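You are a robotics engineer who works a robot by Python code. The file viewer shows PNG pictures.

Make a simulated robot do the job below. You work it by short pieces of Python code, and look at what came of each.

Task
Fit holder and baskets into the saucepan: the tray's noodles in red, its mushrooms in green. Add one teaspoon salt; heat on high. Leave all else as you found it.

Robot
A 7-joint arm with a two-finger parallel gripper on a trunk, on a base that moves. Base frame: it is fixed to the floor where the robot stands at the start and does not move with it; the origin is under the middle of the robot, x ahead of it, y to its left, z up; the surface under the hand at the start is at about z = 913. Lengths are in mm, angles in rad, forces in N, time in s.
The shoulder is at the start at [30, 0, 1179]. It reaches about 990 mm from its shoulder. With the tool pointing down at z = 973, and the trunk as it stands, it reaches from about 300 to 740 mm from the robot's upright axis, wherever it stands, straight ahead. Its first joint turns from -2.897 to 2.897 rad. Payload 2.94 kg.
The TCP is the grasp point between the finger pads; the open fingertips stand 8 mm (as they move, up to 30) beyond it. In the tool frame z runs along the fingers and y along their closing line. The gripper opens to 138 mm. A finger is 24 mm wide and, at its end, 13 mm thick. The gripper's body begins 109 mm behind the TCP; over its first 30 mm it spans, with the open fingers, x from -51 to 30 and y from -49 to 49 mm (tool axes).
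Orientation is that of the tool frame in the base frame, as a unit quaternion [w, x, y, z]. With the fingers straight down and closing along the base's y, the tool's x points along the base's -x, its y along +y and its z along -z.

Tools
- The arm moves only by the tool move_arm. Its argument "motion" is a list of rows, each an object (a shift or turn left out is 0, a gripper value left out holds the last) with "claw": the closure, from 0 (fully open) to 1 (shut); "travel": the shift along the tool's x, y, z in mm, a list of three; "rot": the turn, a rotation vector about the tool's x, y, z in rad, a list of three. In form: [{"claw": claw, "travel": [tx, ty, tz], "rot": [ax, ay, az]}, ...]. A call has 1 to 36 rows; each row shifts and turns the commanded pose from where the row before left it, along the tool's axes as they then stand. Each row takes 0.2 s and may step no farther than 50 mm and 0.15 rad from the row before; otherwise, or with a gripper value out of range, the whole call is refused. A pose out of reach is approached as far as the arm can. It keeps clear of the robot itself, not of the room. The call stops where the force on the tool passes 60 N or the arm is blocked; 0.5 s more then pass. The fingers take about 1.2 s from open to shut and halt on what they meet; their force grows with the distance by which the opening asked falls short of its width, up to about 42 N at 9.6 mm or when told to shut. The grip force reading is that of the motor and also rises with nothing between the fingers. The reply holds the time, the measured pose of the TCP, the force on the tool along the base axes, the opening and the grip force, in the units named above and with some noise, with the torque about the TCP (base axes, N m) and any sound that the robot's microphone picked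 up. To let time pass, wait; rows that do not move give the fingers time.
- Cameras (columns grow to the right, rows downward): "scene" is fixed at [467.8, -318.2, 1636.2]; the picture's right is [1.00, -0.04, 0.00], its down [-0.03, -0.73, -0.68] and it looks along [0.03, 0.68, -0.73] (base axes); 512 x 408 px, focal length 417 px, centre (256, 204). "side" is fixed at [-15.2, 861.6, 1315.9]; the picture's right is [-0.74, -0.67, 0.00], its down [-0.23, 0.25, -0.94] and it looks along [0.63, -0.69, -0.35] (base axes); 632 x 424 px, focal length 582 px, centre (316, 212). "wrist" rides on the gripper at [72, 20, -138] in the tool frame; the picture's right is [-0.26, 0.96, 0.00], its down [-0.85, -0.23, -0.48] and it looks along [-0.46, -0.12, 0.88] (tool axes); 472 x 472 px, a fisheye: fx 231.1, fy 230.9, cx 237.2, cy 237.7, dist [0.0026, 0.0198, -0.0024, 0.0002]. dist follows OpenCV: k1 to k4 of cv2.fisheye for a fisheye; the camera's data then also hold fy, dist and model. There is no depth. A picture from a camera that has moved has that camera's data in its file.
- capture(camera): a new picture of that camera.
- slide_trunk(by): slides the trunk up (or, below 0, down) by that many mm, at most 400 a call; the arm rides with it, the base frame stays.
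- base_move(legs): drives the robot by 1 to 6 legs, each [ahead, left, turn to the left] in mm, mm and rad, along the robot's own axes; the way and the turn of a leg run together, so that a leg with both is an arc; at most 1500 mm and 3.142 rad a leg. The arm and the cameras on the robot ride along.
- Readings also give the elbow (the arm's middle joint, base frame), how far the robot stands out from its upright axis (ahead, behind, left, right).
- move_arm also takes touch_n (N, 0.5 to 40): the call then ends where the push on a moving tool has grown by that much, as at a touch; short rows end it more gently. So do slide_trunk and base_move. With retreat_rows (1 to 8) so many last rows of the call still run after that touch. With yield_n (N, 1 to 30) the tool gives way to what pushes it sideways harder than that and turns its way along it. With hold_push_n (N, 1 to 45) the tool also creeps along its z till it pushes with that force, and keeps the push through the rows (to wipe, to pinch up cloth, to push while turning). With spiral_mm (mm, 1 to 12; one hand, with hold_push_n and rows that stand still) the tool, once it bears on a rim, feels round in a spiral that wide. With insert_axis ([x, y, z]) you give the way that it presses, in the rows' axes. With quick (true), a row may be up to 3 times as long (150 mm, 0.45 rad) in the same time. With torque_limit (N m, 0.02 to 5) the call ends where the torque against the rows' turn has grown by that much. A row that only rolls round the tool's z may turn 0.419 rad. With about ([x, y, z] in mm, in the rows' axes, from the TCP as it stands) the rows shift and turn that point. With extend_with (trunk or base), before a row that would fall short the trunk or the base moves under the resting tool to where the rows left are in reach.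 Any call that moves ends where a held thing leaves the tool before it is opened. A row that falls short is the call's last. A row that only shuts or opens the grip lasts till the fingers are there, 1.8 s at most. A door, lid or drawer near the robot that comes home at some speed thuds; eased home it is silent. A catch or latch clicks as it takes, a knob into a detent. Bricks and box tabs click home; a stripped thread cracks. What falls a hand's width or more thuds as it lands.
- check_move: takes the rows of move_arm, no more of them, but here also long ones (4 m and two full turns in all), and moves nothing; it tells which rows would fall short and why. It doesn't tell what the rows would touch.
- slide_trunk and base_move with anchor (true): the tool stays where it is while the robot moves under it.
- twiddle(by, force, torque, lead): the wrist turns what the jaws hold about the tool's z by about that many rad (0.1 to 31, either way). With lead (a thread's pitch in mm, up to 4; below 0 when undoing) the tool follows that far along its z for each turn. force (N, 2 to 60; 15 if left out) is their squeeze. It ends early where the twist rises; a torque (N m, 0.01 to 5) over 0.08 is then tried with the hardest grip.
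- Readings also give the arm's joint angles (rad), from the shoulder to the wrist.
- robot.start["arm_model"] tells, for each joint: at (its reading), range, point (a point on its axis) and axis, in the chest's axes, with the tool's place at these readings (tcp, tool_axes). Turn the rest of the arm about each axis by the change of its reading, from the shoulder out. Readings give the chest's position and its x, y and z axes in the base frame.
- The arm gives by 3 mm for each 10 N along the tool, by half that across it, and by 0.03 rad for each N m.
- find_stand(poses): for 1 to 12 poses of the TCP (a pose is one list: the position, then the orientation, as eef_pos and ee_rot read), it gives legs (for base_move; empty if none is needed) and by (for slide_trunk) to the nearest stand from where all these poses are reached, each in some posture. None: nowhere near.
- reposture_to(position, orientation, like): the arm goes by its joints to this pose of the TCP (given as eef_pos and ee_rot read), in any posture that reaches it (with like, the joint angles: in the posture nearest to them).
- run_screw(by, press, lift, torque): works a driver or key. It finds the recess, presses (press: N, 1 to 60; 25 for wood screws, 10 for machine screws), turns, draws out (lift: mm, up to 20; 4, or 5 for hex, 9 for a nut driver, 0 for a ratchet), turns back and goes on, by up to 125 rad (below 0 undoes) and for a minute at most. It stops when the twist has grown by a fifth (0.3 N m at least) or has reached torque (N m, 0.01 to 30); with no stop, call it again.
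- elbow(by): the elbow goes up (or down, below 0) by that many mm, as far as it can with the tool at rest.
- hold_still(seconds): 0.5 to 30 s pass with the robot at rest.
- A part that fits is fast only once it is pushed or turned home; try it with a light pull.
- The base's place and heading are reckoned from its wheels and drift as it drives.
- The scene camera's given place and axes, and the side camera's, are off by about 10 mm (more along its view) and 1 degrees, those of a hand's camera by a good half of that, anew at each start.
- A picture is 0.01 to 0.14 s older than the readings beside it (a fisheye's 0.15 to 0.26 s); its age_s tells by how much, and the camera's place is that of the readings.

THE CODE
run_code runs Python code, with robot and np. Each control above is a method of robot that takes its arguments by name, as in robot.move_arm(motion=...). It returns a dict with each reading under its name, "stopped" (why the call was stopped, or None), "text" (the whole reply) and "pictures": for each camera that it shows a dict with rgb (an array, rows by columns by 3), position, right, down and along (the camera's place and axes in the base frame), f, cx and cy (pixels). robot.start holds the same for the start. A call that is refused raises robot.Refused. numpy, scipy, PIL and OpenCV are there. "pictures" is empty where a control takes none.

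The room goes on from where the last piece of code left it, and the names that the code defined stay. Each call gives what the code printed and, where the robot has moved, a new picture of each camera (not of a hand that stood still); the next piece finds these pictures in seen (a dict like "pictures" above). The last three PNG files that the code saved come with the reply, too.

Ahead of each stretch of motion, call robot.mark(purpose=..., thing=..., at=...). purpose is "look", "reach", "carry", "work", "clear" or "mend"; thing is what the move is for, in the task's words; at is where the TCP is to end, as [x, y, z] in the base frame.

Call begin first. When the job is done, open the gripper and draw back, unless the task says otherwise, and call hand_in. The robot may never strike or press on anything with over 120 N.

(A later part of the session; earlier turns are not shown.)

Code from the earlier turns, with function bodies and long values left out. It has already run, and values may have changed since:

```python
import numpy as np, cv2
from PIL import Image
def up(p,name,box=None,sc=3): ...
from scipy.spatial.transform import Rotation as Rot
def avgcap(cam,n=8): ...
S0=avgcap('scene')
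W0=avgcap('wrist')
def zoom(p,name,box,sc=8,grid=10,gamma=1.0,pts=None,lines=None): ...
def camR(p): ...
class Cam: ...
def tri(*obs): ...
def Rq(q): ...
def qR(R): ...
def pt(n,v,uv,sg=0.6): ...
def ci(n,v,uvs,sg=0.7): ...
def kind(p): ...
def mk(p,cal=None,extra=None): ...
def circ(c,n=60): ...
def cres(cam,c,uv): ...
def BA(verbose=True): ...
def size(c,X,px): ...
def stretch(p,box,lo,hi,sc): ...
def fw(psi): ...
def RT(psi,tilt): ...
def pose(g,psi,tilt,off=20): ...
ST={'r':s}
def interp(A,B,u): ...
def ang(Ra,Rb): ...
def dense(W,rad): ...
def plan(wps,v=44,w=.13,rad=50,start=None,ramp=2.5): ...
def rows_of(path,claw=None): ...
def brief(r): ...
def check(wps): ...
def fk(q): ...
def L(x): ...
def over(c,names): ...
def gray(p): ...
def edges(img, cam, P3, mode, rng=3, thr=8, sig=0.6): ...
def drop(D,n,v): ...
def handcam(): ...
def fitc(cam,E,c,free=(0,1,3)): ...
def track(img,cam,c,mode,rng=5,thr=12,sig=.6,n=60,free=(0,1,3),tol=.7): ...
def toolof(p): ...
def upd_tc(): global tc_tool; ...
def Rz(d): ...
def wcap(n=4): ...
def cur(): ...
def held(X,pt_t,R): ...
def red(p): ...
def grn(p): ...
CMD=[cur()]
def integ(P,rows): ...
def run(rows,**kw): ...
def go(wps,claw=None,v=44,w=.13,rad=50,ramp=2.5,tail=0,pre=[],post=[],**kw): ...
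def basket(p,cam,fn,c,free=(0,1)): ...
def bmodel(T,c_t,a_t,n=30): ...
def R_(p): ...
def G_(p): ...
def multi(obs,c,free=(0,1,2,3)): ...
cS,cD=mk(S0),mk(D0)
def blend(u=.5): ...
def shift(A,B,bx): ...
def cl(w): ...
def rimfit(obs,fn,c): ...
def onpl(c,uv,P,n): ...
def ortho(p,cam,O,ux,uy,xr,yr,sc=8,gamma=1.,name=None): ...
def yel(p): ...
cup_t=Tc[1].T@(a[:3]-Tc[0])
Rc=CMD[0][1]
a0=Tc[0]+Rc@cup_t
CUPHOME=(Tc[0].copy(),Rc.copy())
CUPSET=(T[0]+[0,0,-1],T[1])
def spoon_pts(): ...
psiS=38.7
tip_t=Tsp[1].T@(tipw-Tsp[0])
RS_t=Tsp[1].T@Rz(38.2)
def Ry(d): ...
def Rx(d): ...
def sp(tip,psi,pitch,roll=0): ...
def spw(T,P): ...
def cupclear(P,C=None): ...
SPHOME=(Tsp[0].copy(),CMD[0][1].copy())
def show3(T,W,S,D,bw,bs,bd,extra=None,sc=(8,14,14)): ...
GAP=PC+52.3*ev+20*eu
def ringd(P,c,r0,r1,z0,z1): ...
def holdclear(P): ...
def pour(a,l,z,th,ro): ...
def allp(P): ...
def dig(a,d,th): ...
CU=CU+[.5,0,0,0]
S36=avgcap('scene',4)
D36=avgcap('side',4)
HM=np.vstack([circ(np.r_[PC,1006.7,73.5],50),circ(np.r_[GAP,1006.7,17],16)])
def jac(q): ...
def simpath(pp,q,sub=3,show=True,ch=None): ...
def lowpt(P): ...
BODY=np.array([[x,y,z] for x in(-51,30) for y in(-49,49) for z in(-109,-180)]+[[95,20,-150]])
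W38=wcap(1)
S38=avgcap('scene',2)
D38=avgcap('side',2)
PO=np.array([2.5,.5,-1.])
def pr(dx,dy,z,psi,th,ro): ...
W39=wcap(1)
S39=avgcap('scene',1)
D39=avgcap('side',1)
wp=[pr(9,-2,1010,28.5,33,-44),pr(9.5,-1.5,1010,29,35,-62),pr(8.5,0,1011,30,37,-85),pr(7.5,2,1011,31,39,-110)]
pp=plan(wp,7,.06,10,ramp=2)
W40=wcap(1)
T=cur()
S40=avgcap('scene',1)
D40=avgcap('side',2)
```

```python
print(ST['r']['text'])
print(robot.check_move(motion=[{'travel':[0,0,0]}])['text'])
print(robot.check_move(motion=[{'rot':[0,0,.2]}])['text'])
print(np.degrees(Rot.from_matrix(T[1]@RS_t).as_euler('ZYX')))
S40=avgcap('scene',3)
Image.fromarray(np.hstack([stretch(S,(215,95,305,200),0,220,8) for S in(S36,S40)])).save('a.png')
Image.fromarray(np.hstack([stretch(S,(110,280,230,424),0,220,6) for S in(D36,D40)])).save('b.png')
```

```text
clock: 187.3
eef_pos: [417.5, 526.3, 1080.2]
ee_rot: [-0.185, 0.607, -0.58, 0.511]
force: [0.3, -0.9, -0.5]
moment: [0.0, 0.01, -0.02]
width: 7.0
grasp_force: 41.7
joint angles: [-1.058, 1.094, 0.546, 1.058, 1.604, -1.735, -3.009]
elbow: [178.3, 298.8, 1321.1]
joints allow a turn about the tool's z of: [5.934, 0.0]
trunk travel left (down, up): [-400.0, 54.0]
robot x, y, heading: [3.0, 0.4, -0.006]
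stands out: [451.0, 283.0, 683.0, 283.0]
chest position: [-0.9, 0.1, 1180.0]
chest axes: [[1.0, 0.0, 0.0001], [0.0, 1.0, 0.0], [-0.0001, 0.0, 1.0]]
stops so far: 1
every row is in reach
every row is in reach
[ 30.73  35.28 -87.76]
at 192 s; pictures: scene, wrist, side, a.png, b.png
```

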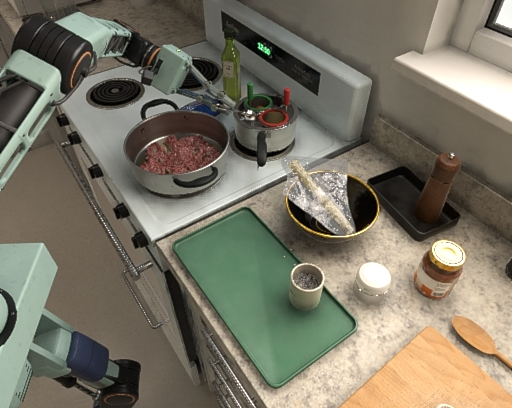

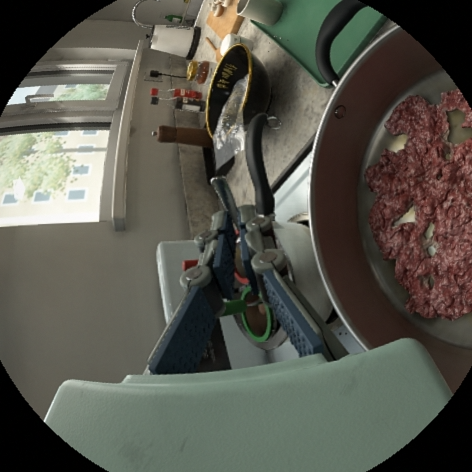

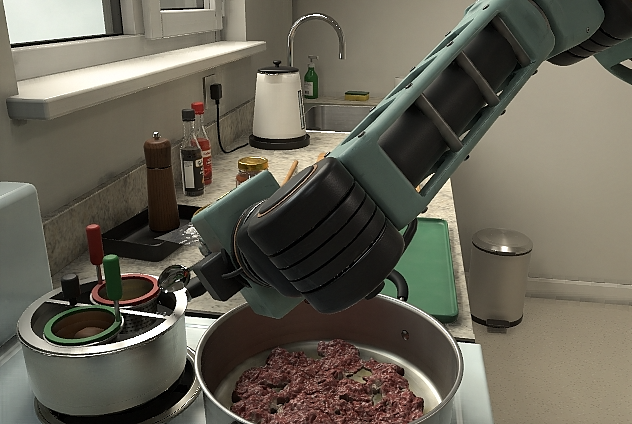

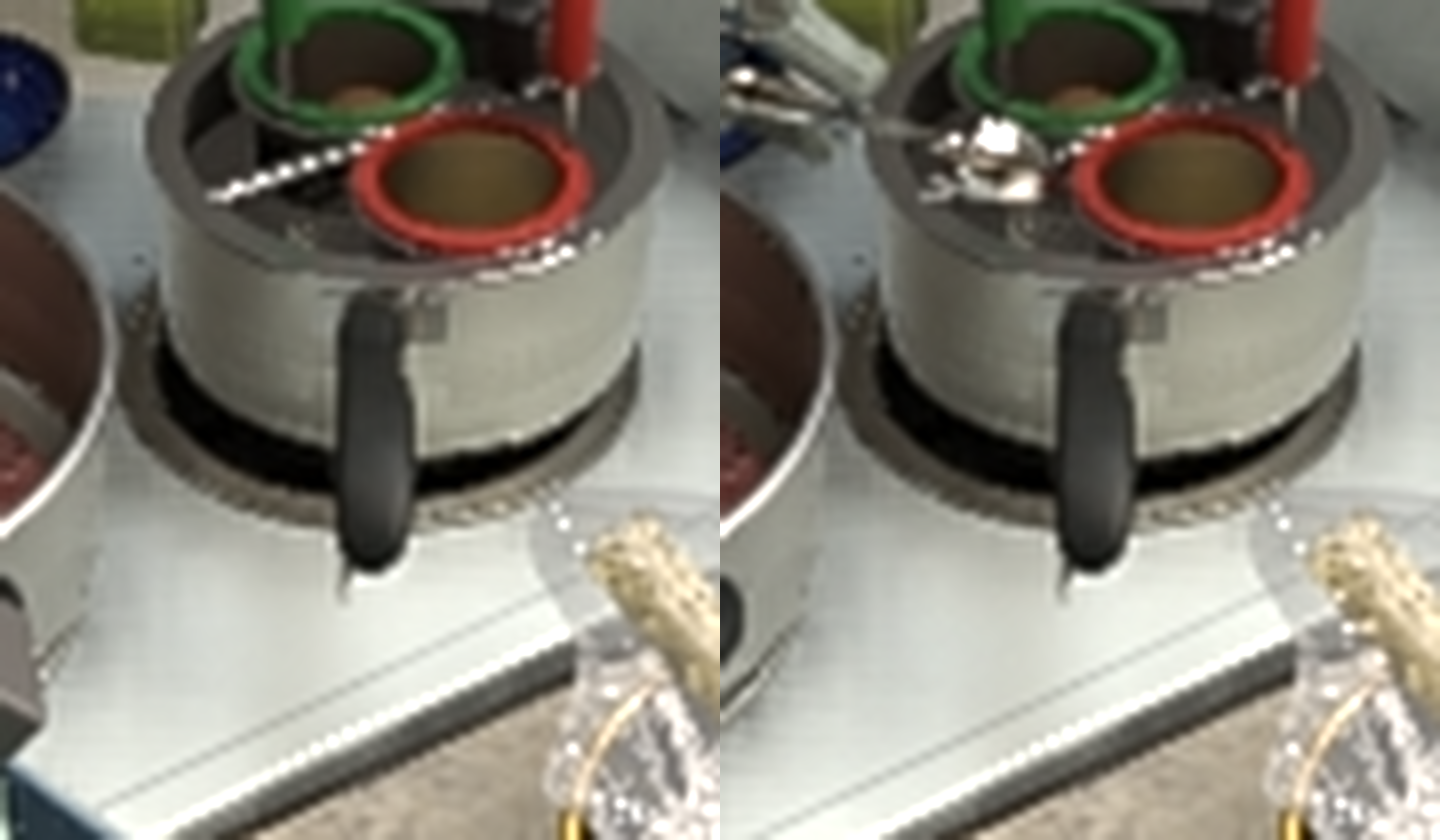

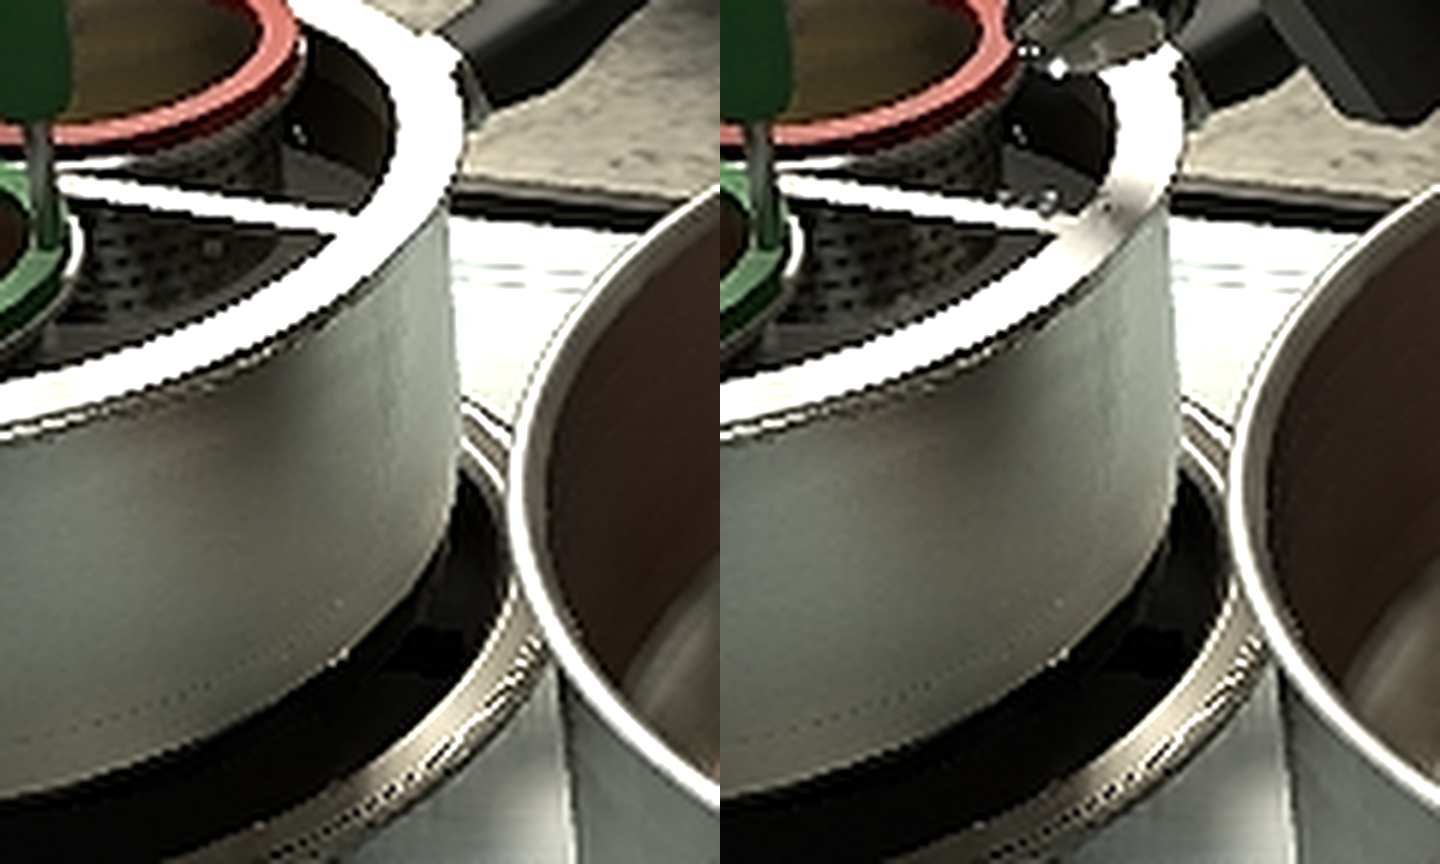

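```python
print(robot.check_move(motion=[{'rot':[0,0,-.3]}])['text'])
CMD[0]=T
robot.mark(purpose='carry',thing='teaspoon',at=L(SPHOME[0]))
wp=[sp([505,530,1068],26,22,-55)]
r=go(wp,v=30,w=.13,ramp=1.5)
W41=wcap(1); T=cur(); print(T[0]+T[1]@tip_t, np.degrees(Rot.from_matrix(T[1]@RS_t).as_euler('ZYX')))
CMD[0]=T
wp=[sp([640,290,1075],22,0,0),(SPHOME[0]+[-3,0,125],SPHOME[1]),(SPHOME[0]+[0,0,10]+1.5*fw(psiS+90),SPHOME[1])]
pp=plan(wp,40,.12,[70,50],ramp=3); print(len(pp),robot.check_move(motion=rows_of(pp))['text'])
print([cupclear(allp(P)) for P in pp]); Q=simpath(pp,ST['r']['joint angles'])
```

```text
would fall short: row 1 (row 1: joint 7 at its end (1 is at the shoulder); short by 0.0 mm and 0.314 rad; another posture of the arm reaches the last pose; with extend_with the robot looks for a place from which the rows are in reach)
{'stopped': None, 'clock': 197.4, 'eef_pos': [414.2, 505.0, 1119.7], 'force': [0.2, -0.4, -1.0], 'moment': [0.04, 0.01, -0.01], 'width': 7.0, 'grasp_force': 42.2, 'joint angles': [-0.904, 0.955, 0.71, 1.091, 1.794, -1.71, -2.531], 'trunk travel left (down, up)': [-400.0, 54.0]}
  EXTRA ["joints allow a turn about the tool's z of: [5.585, -0.349]", 'stops so far: 1']
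  rows 7 err [1.49 0.97 1.17] [ 0.11  0.35 -0.18]
[ 505.7   530.88 1067.05] [ 25.87  22.39 -54.85]
23 would fall short: row 18, 19 (row 18: joint 7 at its end (1 is at the shoulder); short by 39.0 mm and 0.052 rad; another posture of the arm reaches the last pose; with extend_with the robot looks for a place from which the rows are in reach)
[np.float64(393.7), np.float64(388.4), np.float64(372.7), np.float64(346.8), np.float64(316.1), np.float64(285.9), np.float64(256.2), np.float64(227.2), np.float64(198.8), np.float64(168.8), np.float64(136.2), np.float64(105.8), np.float64(79.8), np.float64(62.6), np.float64(60.8), np.float64(56.0), np.float64(63.5), np.float64(84.8), np.float64(102.5), np.float64(105.1), np.float64(105.2), np.float64(105.3), np.float64(105.3)]
[-0.88  0.94  0.72  1.13  1.8  -1.69 -2.5 ] 0.307
[-0.82  0.89  0.74  1.23  1.82 -1.63 -2.44] 0.331
[-0.71  0.81  0.77  1.37  1.84 -1.52 -2.34] 0.36
[-0.58  0.72  0.8   1.53  1.86 -1.39 -2.23] 0.382
[-0.45  0.63  0.83  1.66  1.87 -1.24 -2.15] 0.391
[-0.32  0.55  0.85  1.78  1.87 -1.08 -2.07] 0.384
[-0.18  0.48  0.86  1.89  1.87 -0.91 -2.  ] 0.343
[-0.06  0.41  0.86  1.98  1.85 -0.72 -1.94] 0.276
[ 0.07  0.36  0.84  2.05  1.82 -0.53 -1.88] 0.201
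[ 0.19  0.32  0.8   2.11  1.78 -0.34 -1.85] 0.13
[ 0.3   0.31  0.78  2.13  1.77 -0.2  -1.91] 0.078
[ 0.49  0.35  0.86  2.13  1.88 -0.13 -2.14] 0.072
[ 0.73  0.47  1.05  2.11  1.97 -0.17 -2.4 ] 0.113
[ 0.9   0.62  1.19  2.07  2.01 -0.25 -2.62] 0.163
[ 1.02  0.77  1.28  2.01  2.04 -0.35 -2.83] 0.209
[ 1.09  0.91  1.35  1.93  2.07 -0.45 -3.03] 0.251
[ 1.14  1.04  1.4   1.84  2.11 -0.55 -3.22] 0.287
[ 1.15  1.14  1.39  1.77  2.12 -0.6  -3.36] 0.299
[ 1.13  1.2   1.33  1.76  2.07 -0.56 -3.38] 0.278
[ 1.11  1.23  1.27  1.77  2.03 -0.5  -3.37] 0.253
[ 1.1   1.25  1.23  1.76  2.   -0.47 -3.36] 0.239
[ 1.09  1.26  1.22  1.76  1.99 -0.46 -3.36] 0.234
at 198 s; pictures: scene, wrist, side
```

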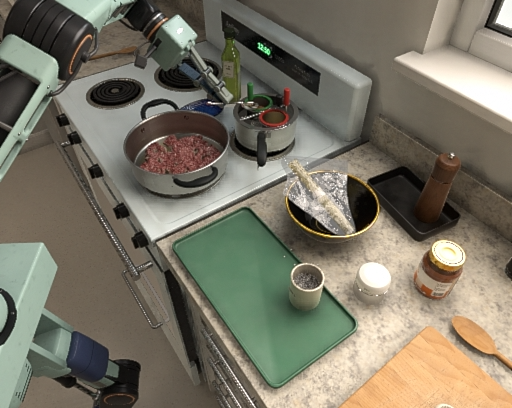

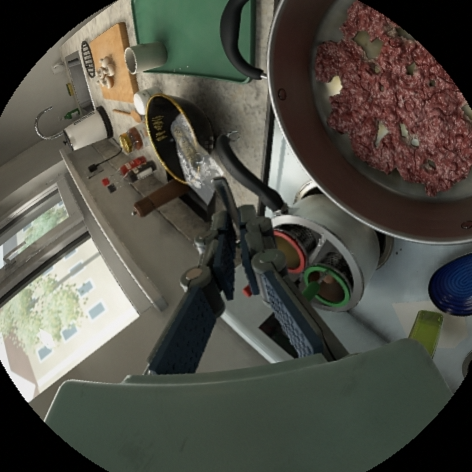

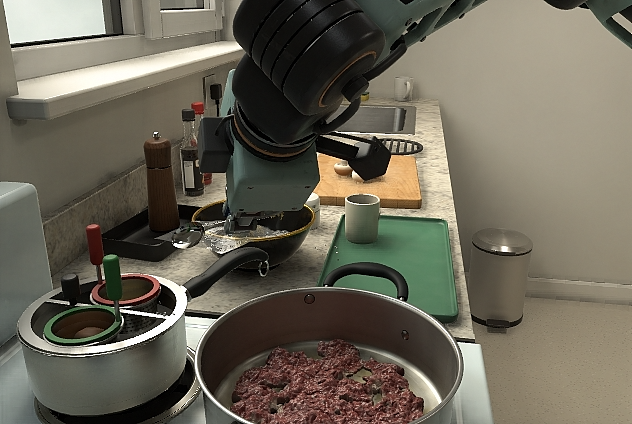

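```python
CAMP=np.array([[73+dx,20+dy,-150+dz] for dx in(-15,28) for dy in(-20,22) for dz in(-20,22)])
good=None
for th in(-10,-16,-22):
    wp=[sp([640,310,1110],15,th,0),sp([735,60,1075],34,th*.6,0),(SPHOME[0]+[0,0,60]+1.5*fw(psiS+90),SPHOME[1]),(SPHOME[0]+[0,0,12]+1.5*fw(psiS+90),SPHOME[1])]
    pp=plan(wp,38,.11,[70,50,25],ramp=3); tx=robot.check_move(motion=rows_of(pp))['text']; print(th,len(pp),tx)
    Q=simpath(pp,ST['r']['joint angles'],show=False); print(abs(np.diff(Q,axis=0)).max(0),Q[-1],Q[:,3].max(),min(cupclear(np.vstack([allp(P),P[0]+CAMP@P[1].T])) for P in pp))
    print([int(min(allp(P)[:,2].min(),(P[0]+CAMP@P[1].T)[:,2].min())) for P in pp])
```

```text
-10 25 every row is in reach
[0.2  0.08 0.1  0.14 0.26 0.15 0.22] [ 0.89  0.95  0.83  1.76  0.02  0.25 -1.14] 2.229397269665317 65.9
[1060, 1061, 1062, 1065, 1068, 1072, 1075, 1079, 1080, 1080, 1078, 1075, 1072, 1069, 1066, 1063, 1060, 1057, 1053, 1041, 1014, 980, 949, 930, 923]
-16 26 every row is in reach
[0.18 0.1  0.08 0.14 0.26 0.13 0.25] [ 0.96  1.02  0.94  1.76 -0.41  0.27 -0.77] 2.299695662280855 55.9
[1060, 1061, 1062, 1064, 1067, 1070, 1073, 1074, 1073, 1073, 1069, 1065, 1062, 1059, 1056, 1054, 1051, 1049, 1046, 1044, 1034, 1009, 977, 948, 930, 923]
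-22 26 every row is in reach
[0.17 0.16 0.11 0.15 0.25 0.19 0.24] [ 1.03  1.11  1.07  1.76 -0.8   0.33 -0.46] 2.3524993971956056 45.9
[1060, 1061, 1062, 1064, 1066, 1069, 1071, 1069, 1068, 1064, 1060, 1055, 1050, 1047, 1044, 1042, 1041, 1039, 1037, 1035, 1028, 1007, 978, 948, 930, 923]
at 202 s; pictures: scene, wrist, side
```

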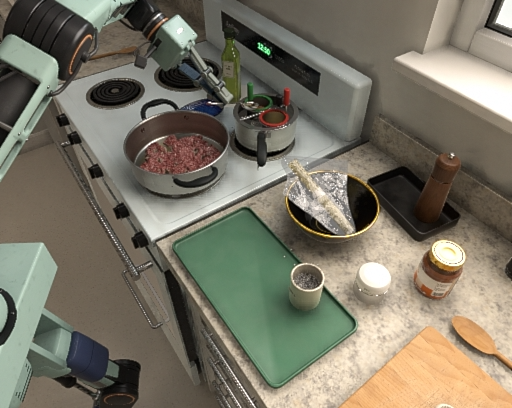

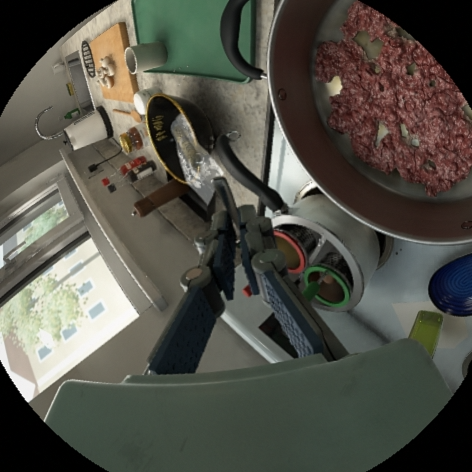

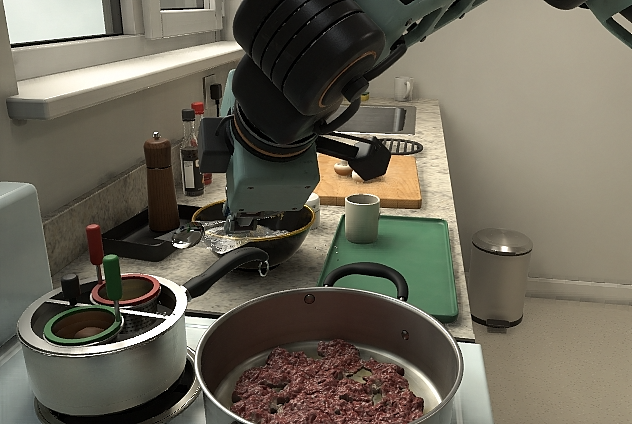

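```python
th=-10; lo=4*fw(psiS+90)
wp=[sp([640,310,1110],15,th,0),sp([735,60,1075],34,th*.6,0),(SPHOME[0]+[0,0,65]+lo,SPHOME[1]),(SPHOME[0]+[0,0,16]+lo,SPHOME[1])]
r=go(wp,v=38,w=.11,rad=[70,50,25],ramp=3)
W42=wcap(1); blend(.8); T=cur()
if not r['stopped'] and np.linalg.norm(T[0]-wp[-1][0])<8 and ang(T[1],SPHOME[1])<.03:
    r=go([(SPHOME[0]+lo+[0,0,6],SPHOME[1]),(SPHOME[0]+lo+[0,0,-7],SPHOME[1])],v=3,rad=2,ramp=1,touch_n=2.5)
    W43=wcap(2); T=cur(); print(T[0]-SPHOME[0])
    zoom(W43,'a.png',(170,150,300,290),6,gamma=.9)
```

```text
{'stopped': None, 'clock': 211.1, 'eef_pos': [656.9, -32.5, 962.9], 'force': [0.8, -0.9, -0.4], 'moment': [0.02, -0.02, 0.0], 'width': 7.6, 'grasp_force': 42.2, 'joint angles': [0.899, 0.946, 0.845, 1.763, -0.01, 0.253, -1.112], 'trunk travel left (down, up)': [-400.0, 54.0]}
  EXTRA ["joints allow a turn about the tool's z of: [5.061, -2.793]", 'stops so far: 1']
  rows 24 err [ 2.66 -1.16  2.97] [ 0.11 -0.4   0.36]
  cmd-meas rot [ 0.03 -0.41  0.45] pos [ 2.45 -0.88  3.27]
{'stopped': "stopped in row 9: the force on the tool changed by as much as was asked; the commanded pose now lies on the row's line, as far along as the tool got", 'clock': 213.6, 'eef_pos': [656.4, -30.0, 944.3], 'force': [0.4, 0.7, 0.4], 'moment': [0.06, -0.08, -0.01], 'width': 7.6, 'grasp_force': 42.4, 'joint angles': [0.887, 0.977, 0.827, 1.766, -0.017, 0.22, -1.114], 'trunk travel left (down, up)': [-400.0, 54.0]}
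  EXTRA ["joints allow a turn about the tool's z of: [5.061, -2.793]", 'stops so far: 1', "stopped in row 9: the force on the tool changed by as much as was asked; the commanded pose now lies on the row's line, as far along as the tool got"]
  rows 10 err [2.16 1.34 7.37] [ 0.13 -0.15 -0.27]
[-0.78  3.93  1.27]
at 214 s; pictures: scene, wrist, side, a.png
```

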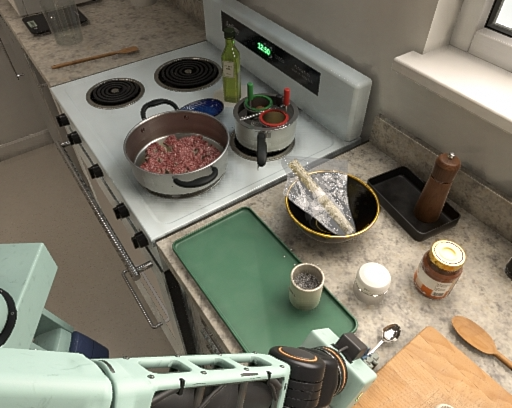

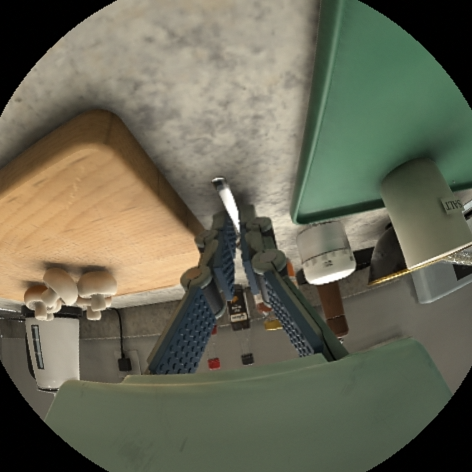

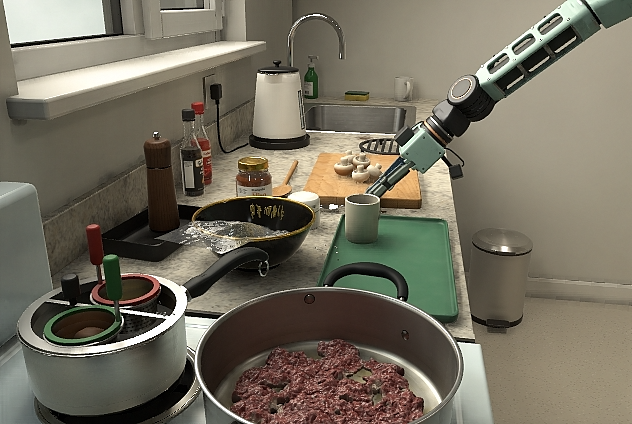

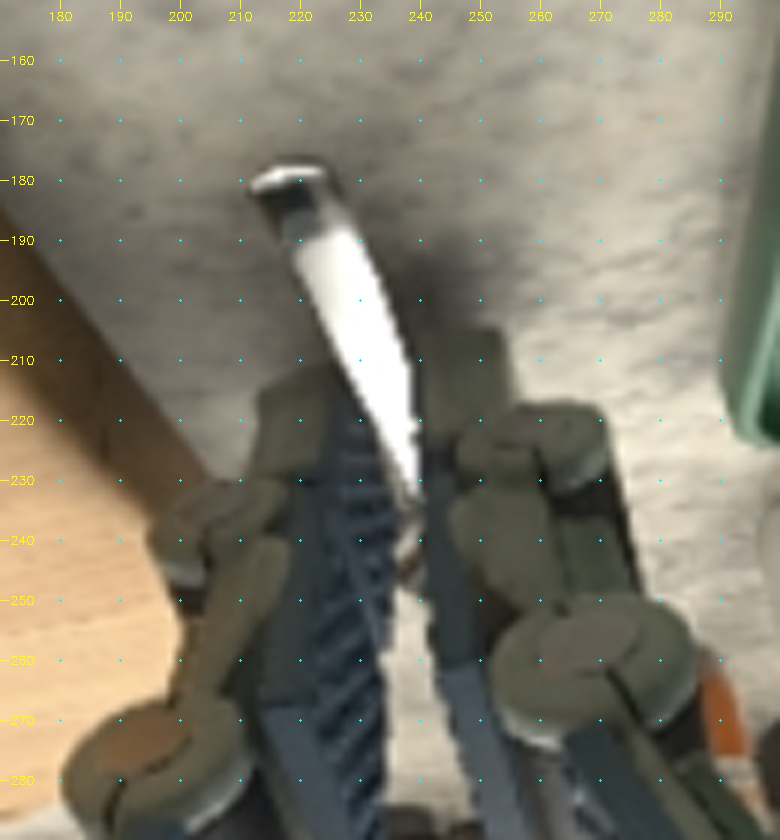

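```python
S43=avgcap('scene',1);D43=avgcap('side',1)
CU2,sd=multi([(cam,track(gray(p),cam,CU,'ridge',2,4)[1]) for p,cam in((S43,cS),(D43,cD))],CU); print(CU2,sd)
blend(); T=cur()
Gc=(CUPSET[0]+np.r_[CU2[:2]-[575.1,97.9],0],CUPSET[1])
wp=[(T[0]+[-15,-5,100],T[1]),(Gc[0]-85*Gc[1][:,2]+[0,0,10],Gc[1]),Gc]
pp=plan(wp,36,.12,[40,35],ramp=3); tx=robot.check_move(motion=rows_of(pp+[held([600,130,1110],cup_t,Rc),held([790,360,1110],cup_t,Rc),CUPHOME]))['text']; print(tx)
F80=np.array([[x,y,z] for x in(-12,0,12) for y in(-53,-46,-40,40,46,53) for z in(29,15,0)])
print([cupclear(P[0]+F80@P[1].T) for P in pp])
if tx.startswith('every'):
    robot.mark(purpose='clear',thing='teaspoon',at=L(wp[0][0]))
    r=run([{'claw':cl(17)}])
    robot.mark(purpose='reach',thing='salt cup',at=L(Gc[0]))
    r=go(wp,claw=lambda i,n: None if i<3 else cl(80),v=36,w=.12,rad=[40,35],ramp=3,tail=1)
    W44=wcap(2); c44=mk(W44); T=cur()
    a,E,sd=track(gray(W44),c44,np.r_[T[0]+T[1]@cup_t,28.3],'ridge',4,4); a,res=fitc(c44,E,np.r_[a[:3],28.3],(0,1,2)); print(T[1].T@(a[:3]-T[0]),cup_t,len(E),sd)
    zoom(W44,'a.png',(140,130,340,310),5,pts=c44.proj(circ(a,24)))
```

```text
[576.25  98.   991.31  28.55] 0.19
  cmd-meas rot [ 0.17 -0.1  -0.19] pos [-0.44 -0.53  0.9 ]
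every row is in reach
[np.float64(67.3), np.float64(67.0), np.float64(66.1), np.float64(64.7), np.float64(60.8), np.float64(45.4), np.float64(31.4), np.float64(32.2), np.float64(36.8), np.float64(46.5), np.float64(24.1), np.float64(9.3), np.float64(9.2), np.float64(9.3)]
{'stopped': None, 'clock': 218.6, 'eef_pos': [653.4, -29.7, 943.4], 'force': [-1.4, 0.3, 1.9], 'moment': [0.06, -0.01, 0.0], 'width': 17.3, 'grasp_force': 0.1, 'joint angles': [0.887, 0.977, 0.827, 1.768, -0.017, 0.22, -1.114], 'trunk travel left (down, up)': [-400.0, 54.0]}
  EXTRA ['mean force: [-0.46, 0.16, 1.63]', "joints allow a turn about the tool's z of: [5.061, -2.793]", 'stops so far: 1']
{'stopped': None, 'clock': 221.8, 'eef_pos': [560.9, 94.2, 988.4], 'force': [0.2, 0.0, 0.1], 'moment': [-0.01, 0.03, 0.01], 'width': 80.2, 'grasp_force': 0.0, 'joint angles': [0.513, 0.555, 0.738, 2.295, 0.522, -0.396, -0.824], 'trunk travel left (down, up)': [-400.0, 54.0]}
  EXTRA ["joints allow a turn about the tool's z of: [5.236, -5.061]", 'stops so far: 1']
  rows 13 err [ 0.68 -0.48  0.48] [-0.27 -0.07 -0.15]
[-12.25   1.02   2.3 ] [-13.23   0.06   6.77] 44 0.28675380559118785
at 222 s; pictures: scene, wrist, side, a.png
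```

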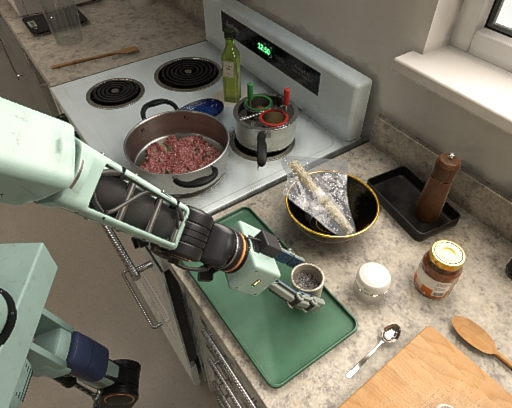

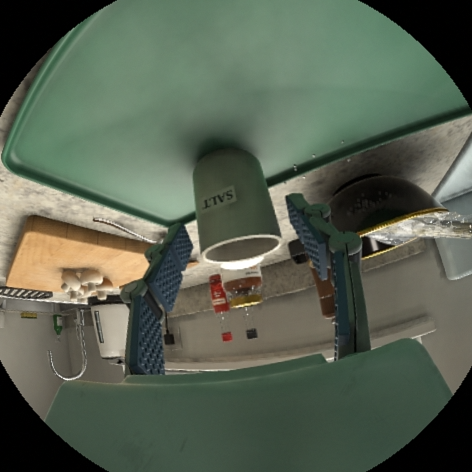

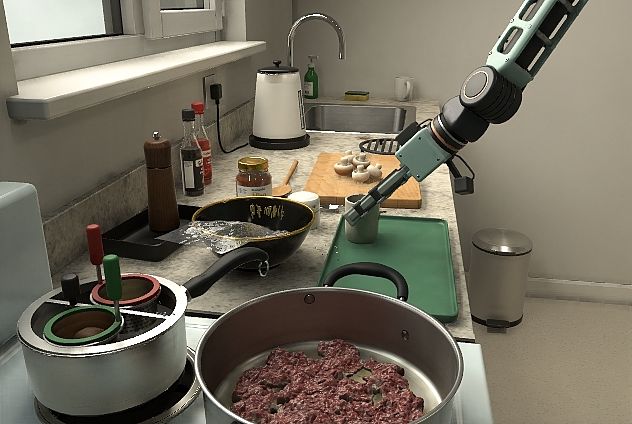

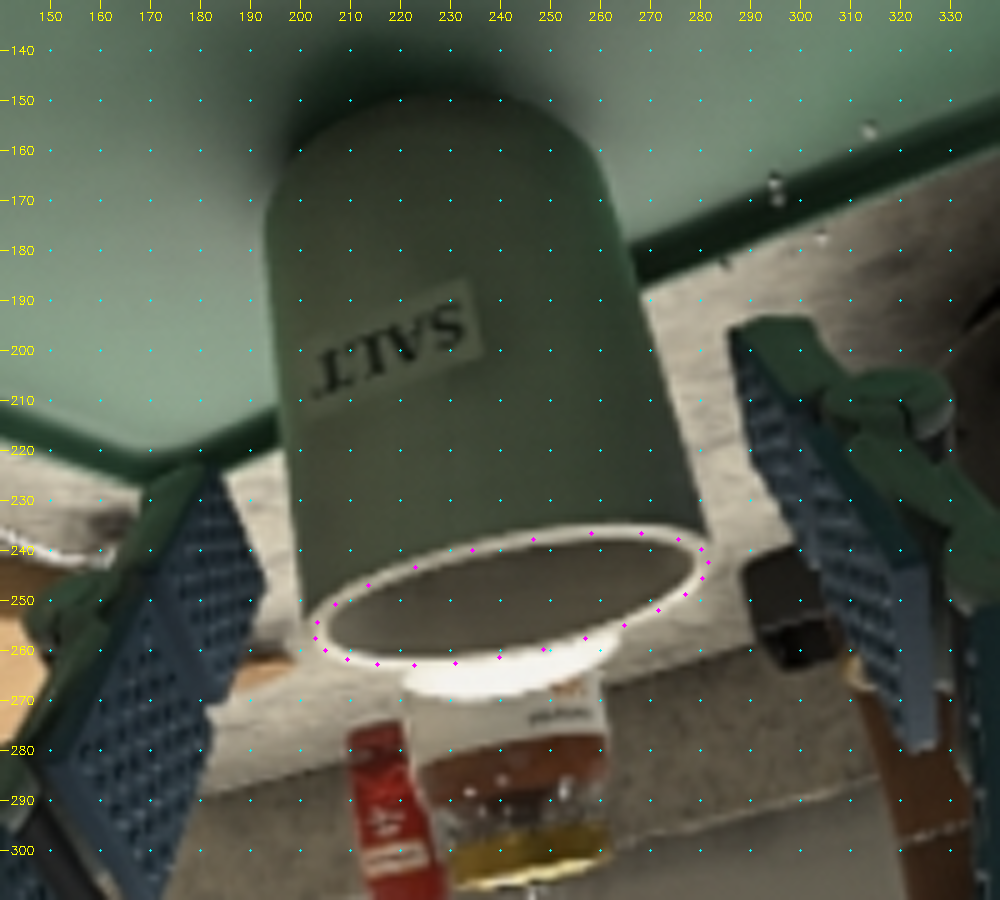

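```python
print(CUPHOME, cup_t, Rc, CMD[0], cur())
try: print(a0)
except Exception as e: print(e)
print(ST['r']['text'])
```

```text
(array([826.87, 372.41, 987.6 ]), array([[-0.7 , -0.26,  0.66],
       [-0.19,  0.97,  0.17],
       [-0.68, -0.  , -0.73]])) [-13.23   0.06   6.77] [[-0.7  -0.26  0.66]
 [-0.19  0.97  0.17]
 [-0.68 -0.   -0.73]] (array([560.22,  94.68, 987.92]), array([[-0.7 , -0.26,  0.66],
       [-0.19,  0.97,  0.17],
       [-0.68, -0.  , -0.73]])) (array([560.72,  95.17, 989.17]), array([[-0.7 , -0.26,  0.66],
       [-0.19,  0.97,  0.17],
       [-0.68, -0.01, -0.73]]))
[840.66 376.15 991.7 ]
clock: 221.8
eef_pos: [560.9, 94.2, 988.4]
ee_rot: [0.365, -0.12, 0.922, 0.043]
force: [0.2, 0.0, 0.1]
moment: [-0.01, 0.03, 0.01]
width: 80.2
grasp_force: 0.0
joint angles: [0.513, 0.555, 0.738, 2.295, 0.522, -0.396, -0.824]
elbow: [224.5, -84.6, 1474.5]
joints allow a turn about the tool's z of: [5.236, -5.061]
trunk travel left (down, up): [-400.0, 54.0]
robot x, y, heading: [3.0, 0.4, -0.006]
stands out: [601.0, 283.0, 283.0, 283.0]
chest position: [-0.0, -0.7, 1180.1]
chest axes: [[1.0, 0.0, -0.0001], [0.0, 1.0, 0.0], [0.0001, 0.0, 1.0]]
stops so far: 1
at 222 s; pictures: none, as the robot has not moved
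```

```python
robot.mark(purpose='reach',thing='salt cup',at=L(cur()[0]))
r=run([{'claw':cl(53.5)}])
p=wcap(3); Image.fromarray(p['rgb']).resize((944,944)).save('w.png')
T=cur(); print(T[0], T[1].T@(np.array([576.3,98,991.3])-T[0]))
wps=[held([578,108,1110],cup_t,Rc),held(a0+[-55,-15,118],cup_t,Rc),held(a0+[-4,0,35],cup_t,Rc),held(a0+[0,1.5,12],cup_t,Rc)]
check(wps)
```

```text
{'stopped': None, 'clock': 223.1, 'eef_pos': [560.7, 94.5, 988.8], 'force': [0.1, 0.2, -0.1], 'moment': [-0.02, -0.03, -0.01], 'width': 57.8, 'grasp_force': 16.7, 'joint angles': [0.513, 0.555, 0.738, 2.295, 0.522, -0.396, -0.822], 'trunk travel left (down, up)': [-400.0, 54.0]}
  EXTRA ['mean force: [-0.21, 0.33, 0.06]', "joints allow a turn about the tool's z of: [5.236, -5.061]", 'stops so far: 1']
[560.64  95.42 989.25] [-12.91  -1.55   9.33]
every row is in reach
at 224 s; pictures: scene, wrist, side, w.png
```

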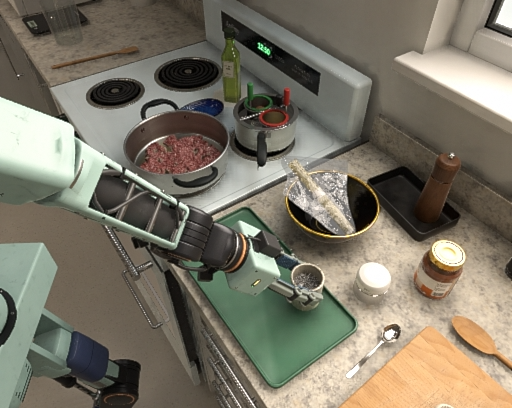

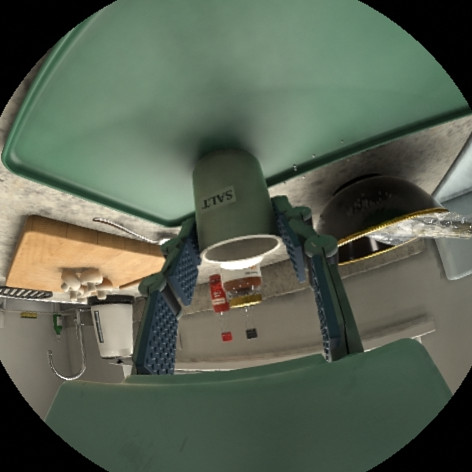

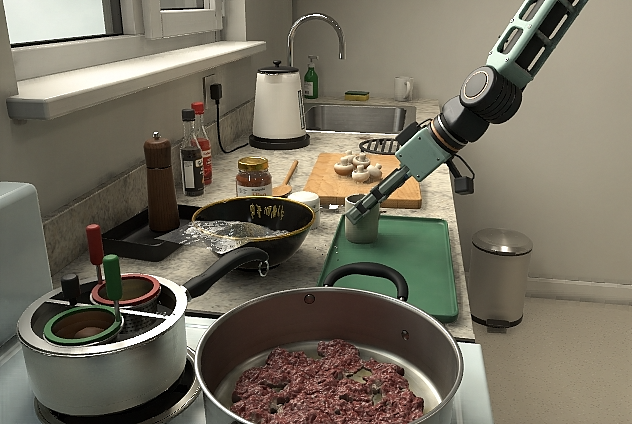

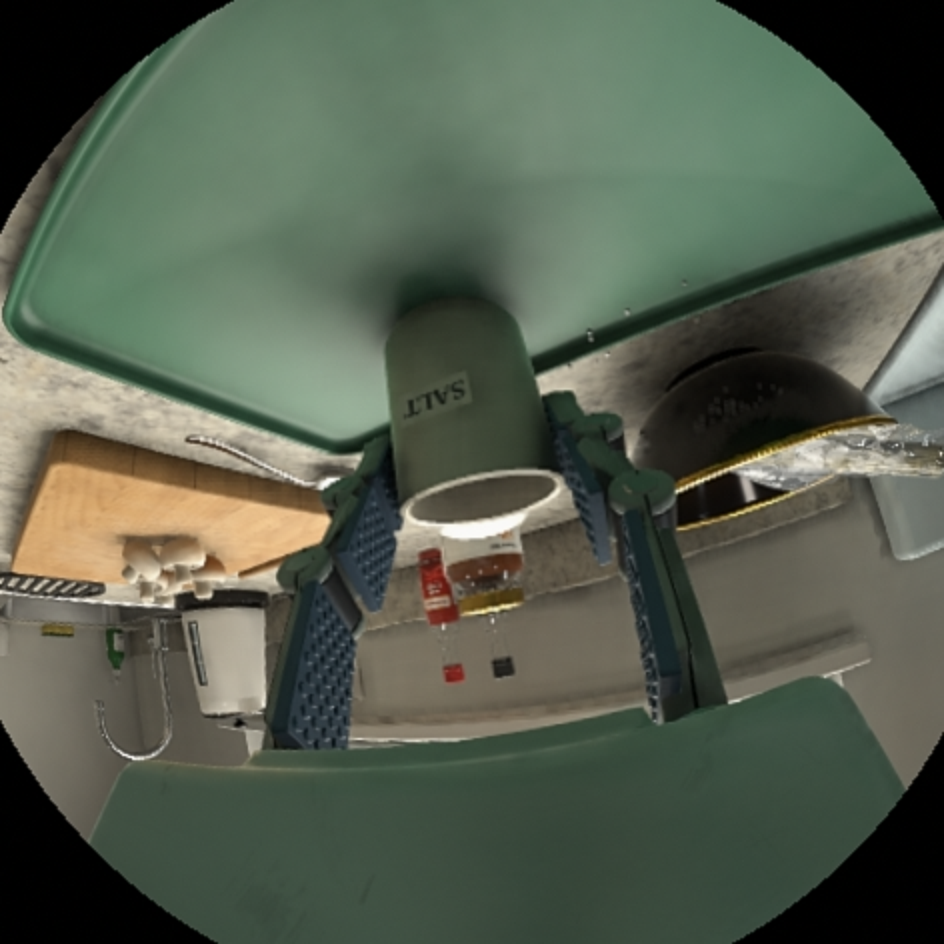

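```python
robot.mark(purpose='carry',thing='salt cup',at=L(CUPHOME[0]))
r=go(wps,v=36,rad=50,tail=1)
p=wcap(3); Image.fromarray(p['rgb']).resize((944,944)).save('w.png')
print(cur()[0]-CUPHOME[0])
s=avgcap('scene',4); zoom(s,'s.png',(340,130,480,250),sc=7,gamma=.7); zoom(S0,'s0.png',(340,130,480,250),sc=7,gamma=.7)
```

```text
{'stopped': None, 'clock': 228.3, 'eef_pos': [826.4, 373.2, 999.2], 'force': [-0.5, 0.3, -1.8], 'moment': [-0.01, 0.0, 0.0], 'width': 57.8, 'grasp_force': 16.4, 'joint angles': [-0.677, 1.318, -0.703, 0.6, 0.642, 0.607, 0.065], 'trunk travel left (down, up)': [-400.0, 54.0]}
  EXTRA ["joints allow a turn about the tool's z of: [2.967, -3.316]", 'stops so far: 1']
  rows 18 err [-0.47 -0.71 -0.4 ] [-0.23  0.06 -0.22]
[0.64 0.48 9.88]
at 230 s; pictures: scene, wrist, side, w.png, s.png, s0.png
```

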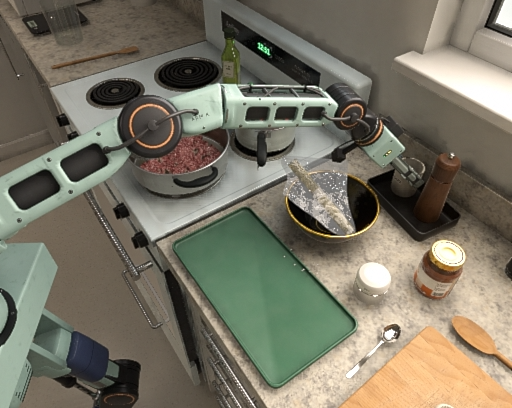

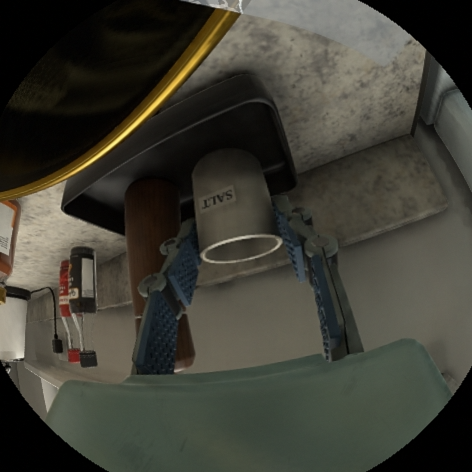

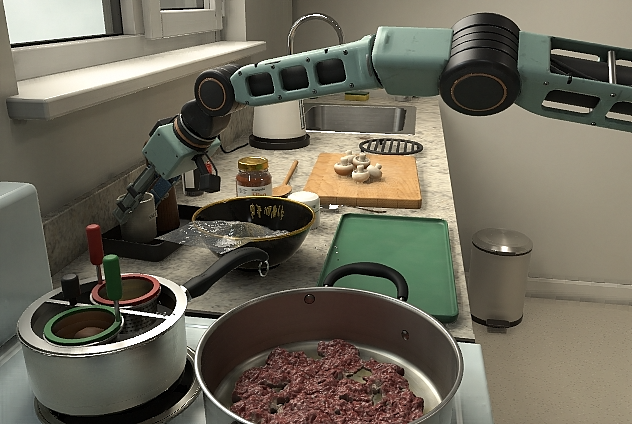

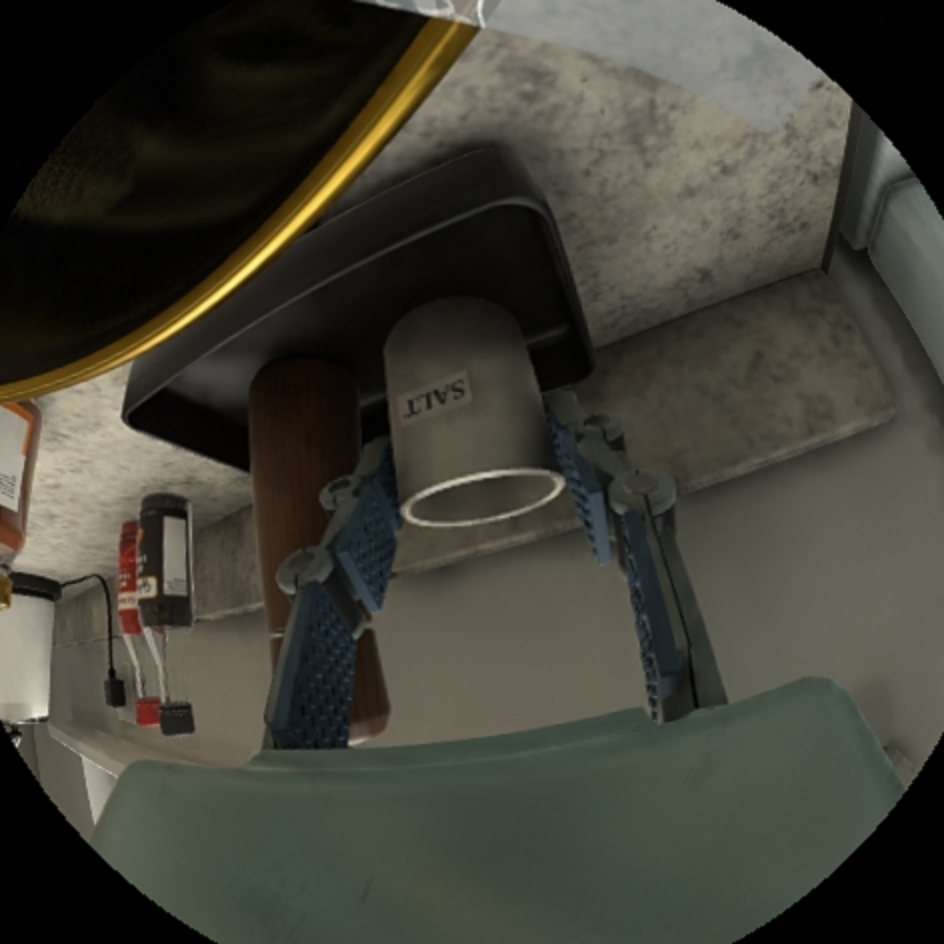

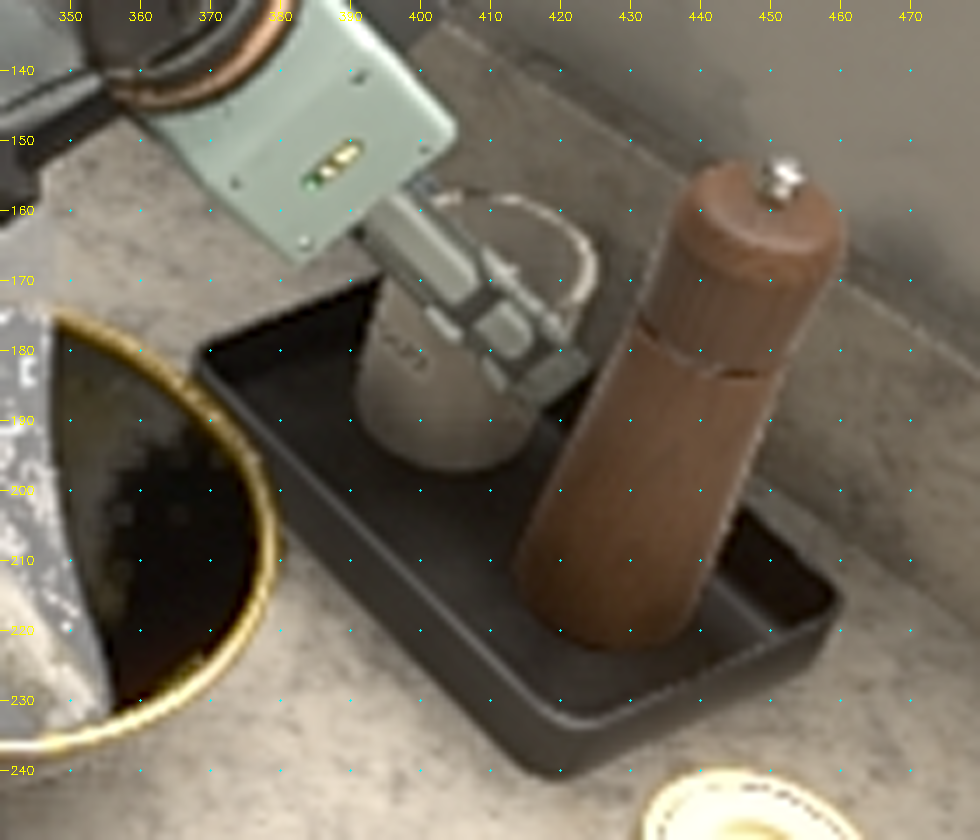

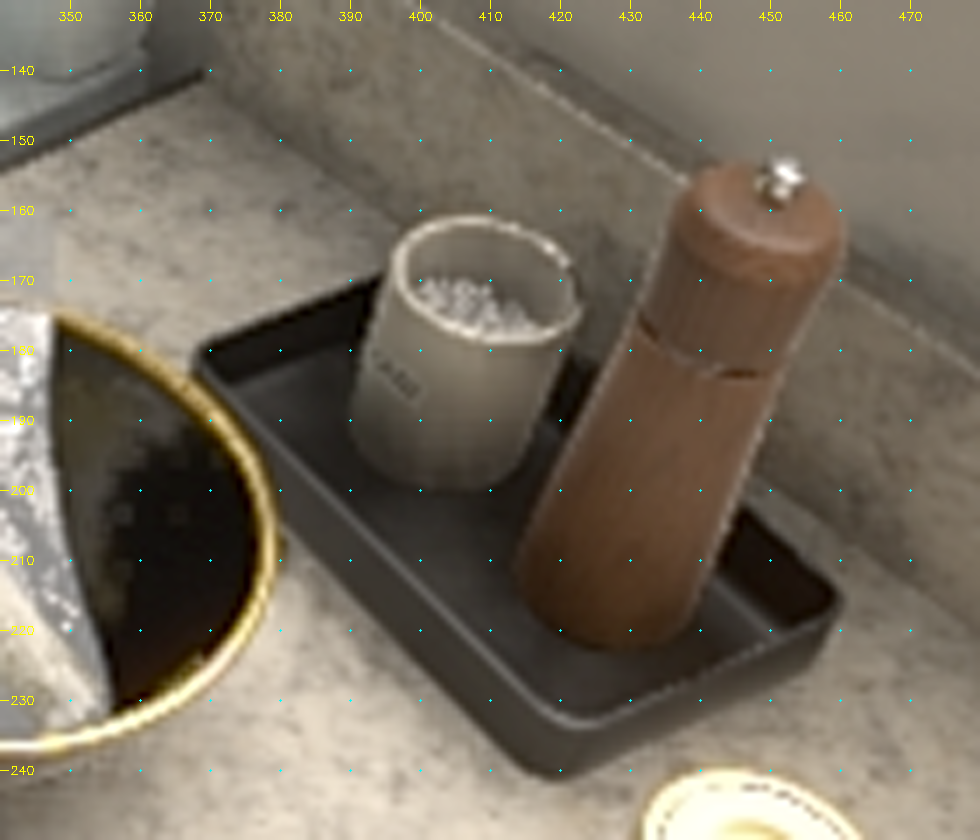

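```python
T=cur()
r=go([(T[0]+[-0.5,1,-15],CMD[0][1])],v=3,ramp=1,touch_n=3)
p=wcap(3); print(cur()[0]-CUPHOME[0])
s=avgcap('scene',8); SK=s; zoom(s,'s.png',(340,130,480,250),sc=7,gamma=.7); zoom(s,'s2.png',(40,100,200,300),sc=5,gamma=.6)
zoom(W0,'w0.png',(160,0,400,240),sc=4,gamma=.6,grid=20)
```

```text
{'stopped': "stopped in row 7: the force on the tool changed by as much as was asked; the commanded pose now lies on the row's line, as far along as the tool got", 'clock': 235.1, 'eef_pos': [827.9, 374.4, 987.6], 'force': [-0.6, 0.3, -0.9], 'moment': [-0.02, -0.01, -0.02], 'width': 57.8, 'grasp_force': 17.1, 'joint angles': [-0.675, 1.337, -0.7, 0.592, 0.639, 0.597, 0.073], 'trunk travel left (down, up)': [-401.0, 53.0]}
  EXTRA ["joints allow a turn about the tool's z of: [2.967, -3.491]", 'stops so far: 1', "stopped in row 7: the force on the tool changed by as much as was asked; the commanded pose now lies on the row's line, as far along as the tool got"]
  rows 7 err [0.89 0.51 5.11] [-0.25 -0.09 -0.1 ]
[1.11 2.18 0.86]
at 237 s; pictures: scene, wrist, side, s.png, s2.png, w0.png
```

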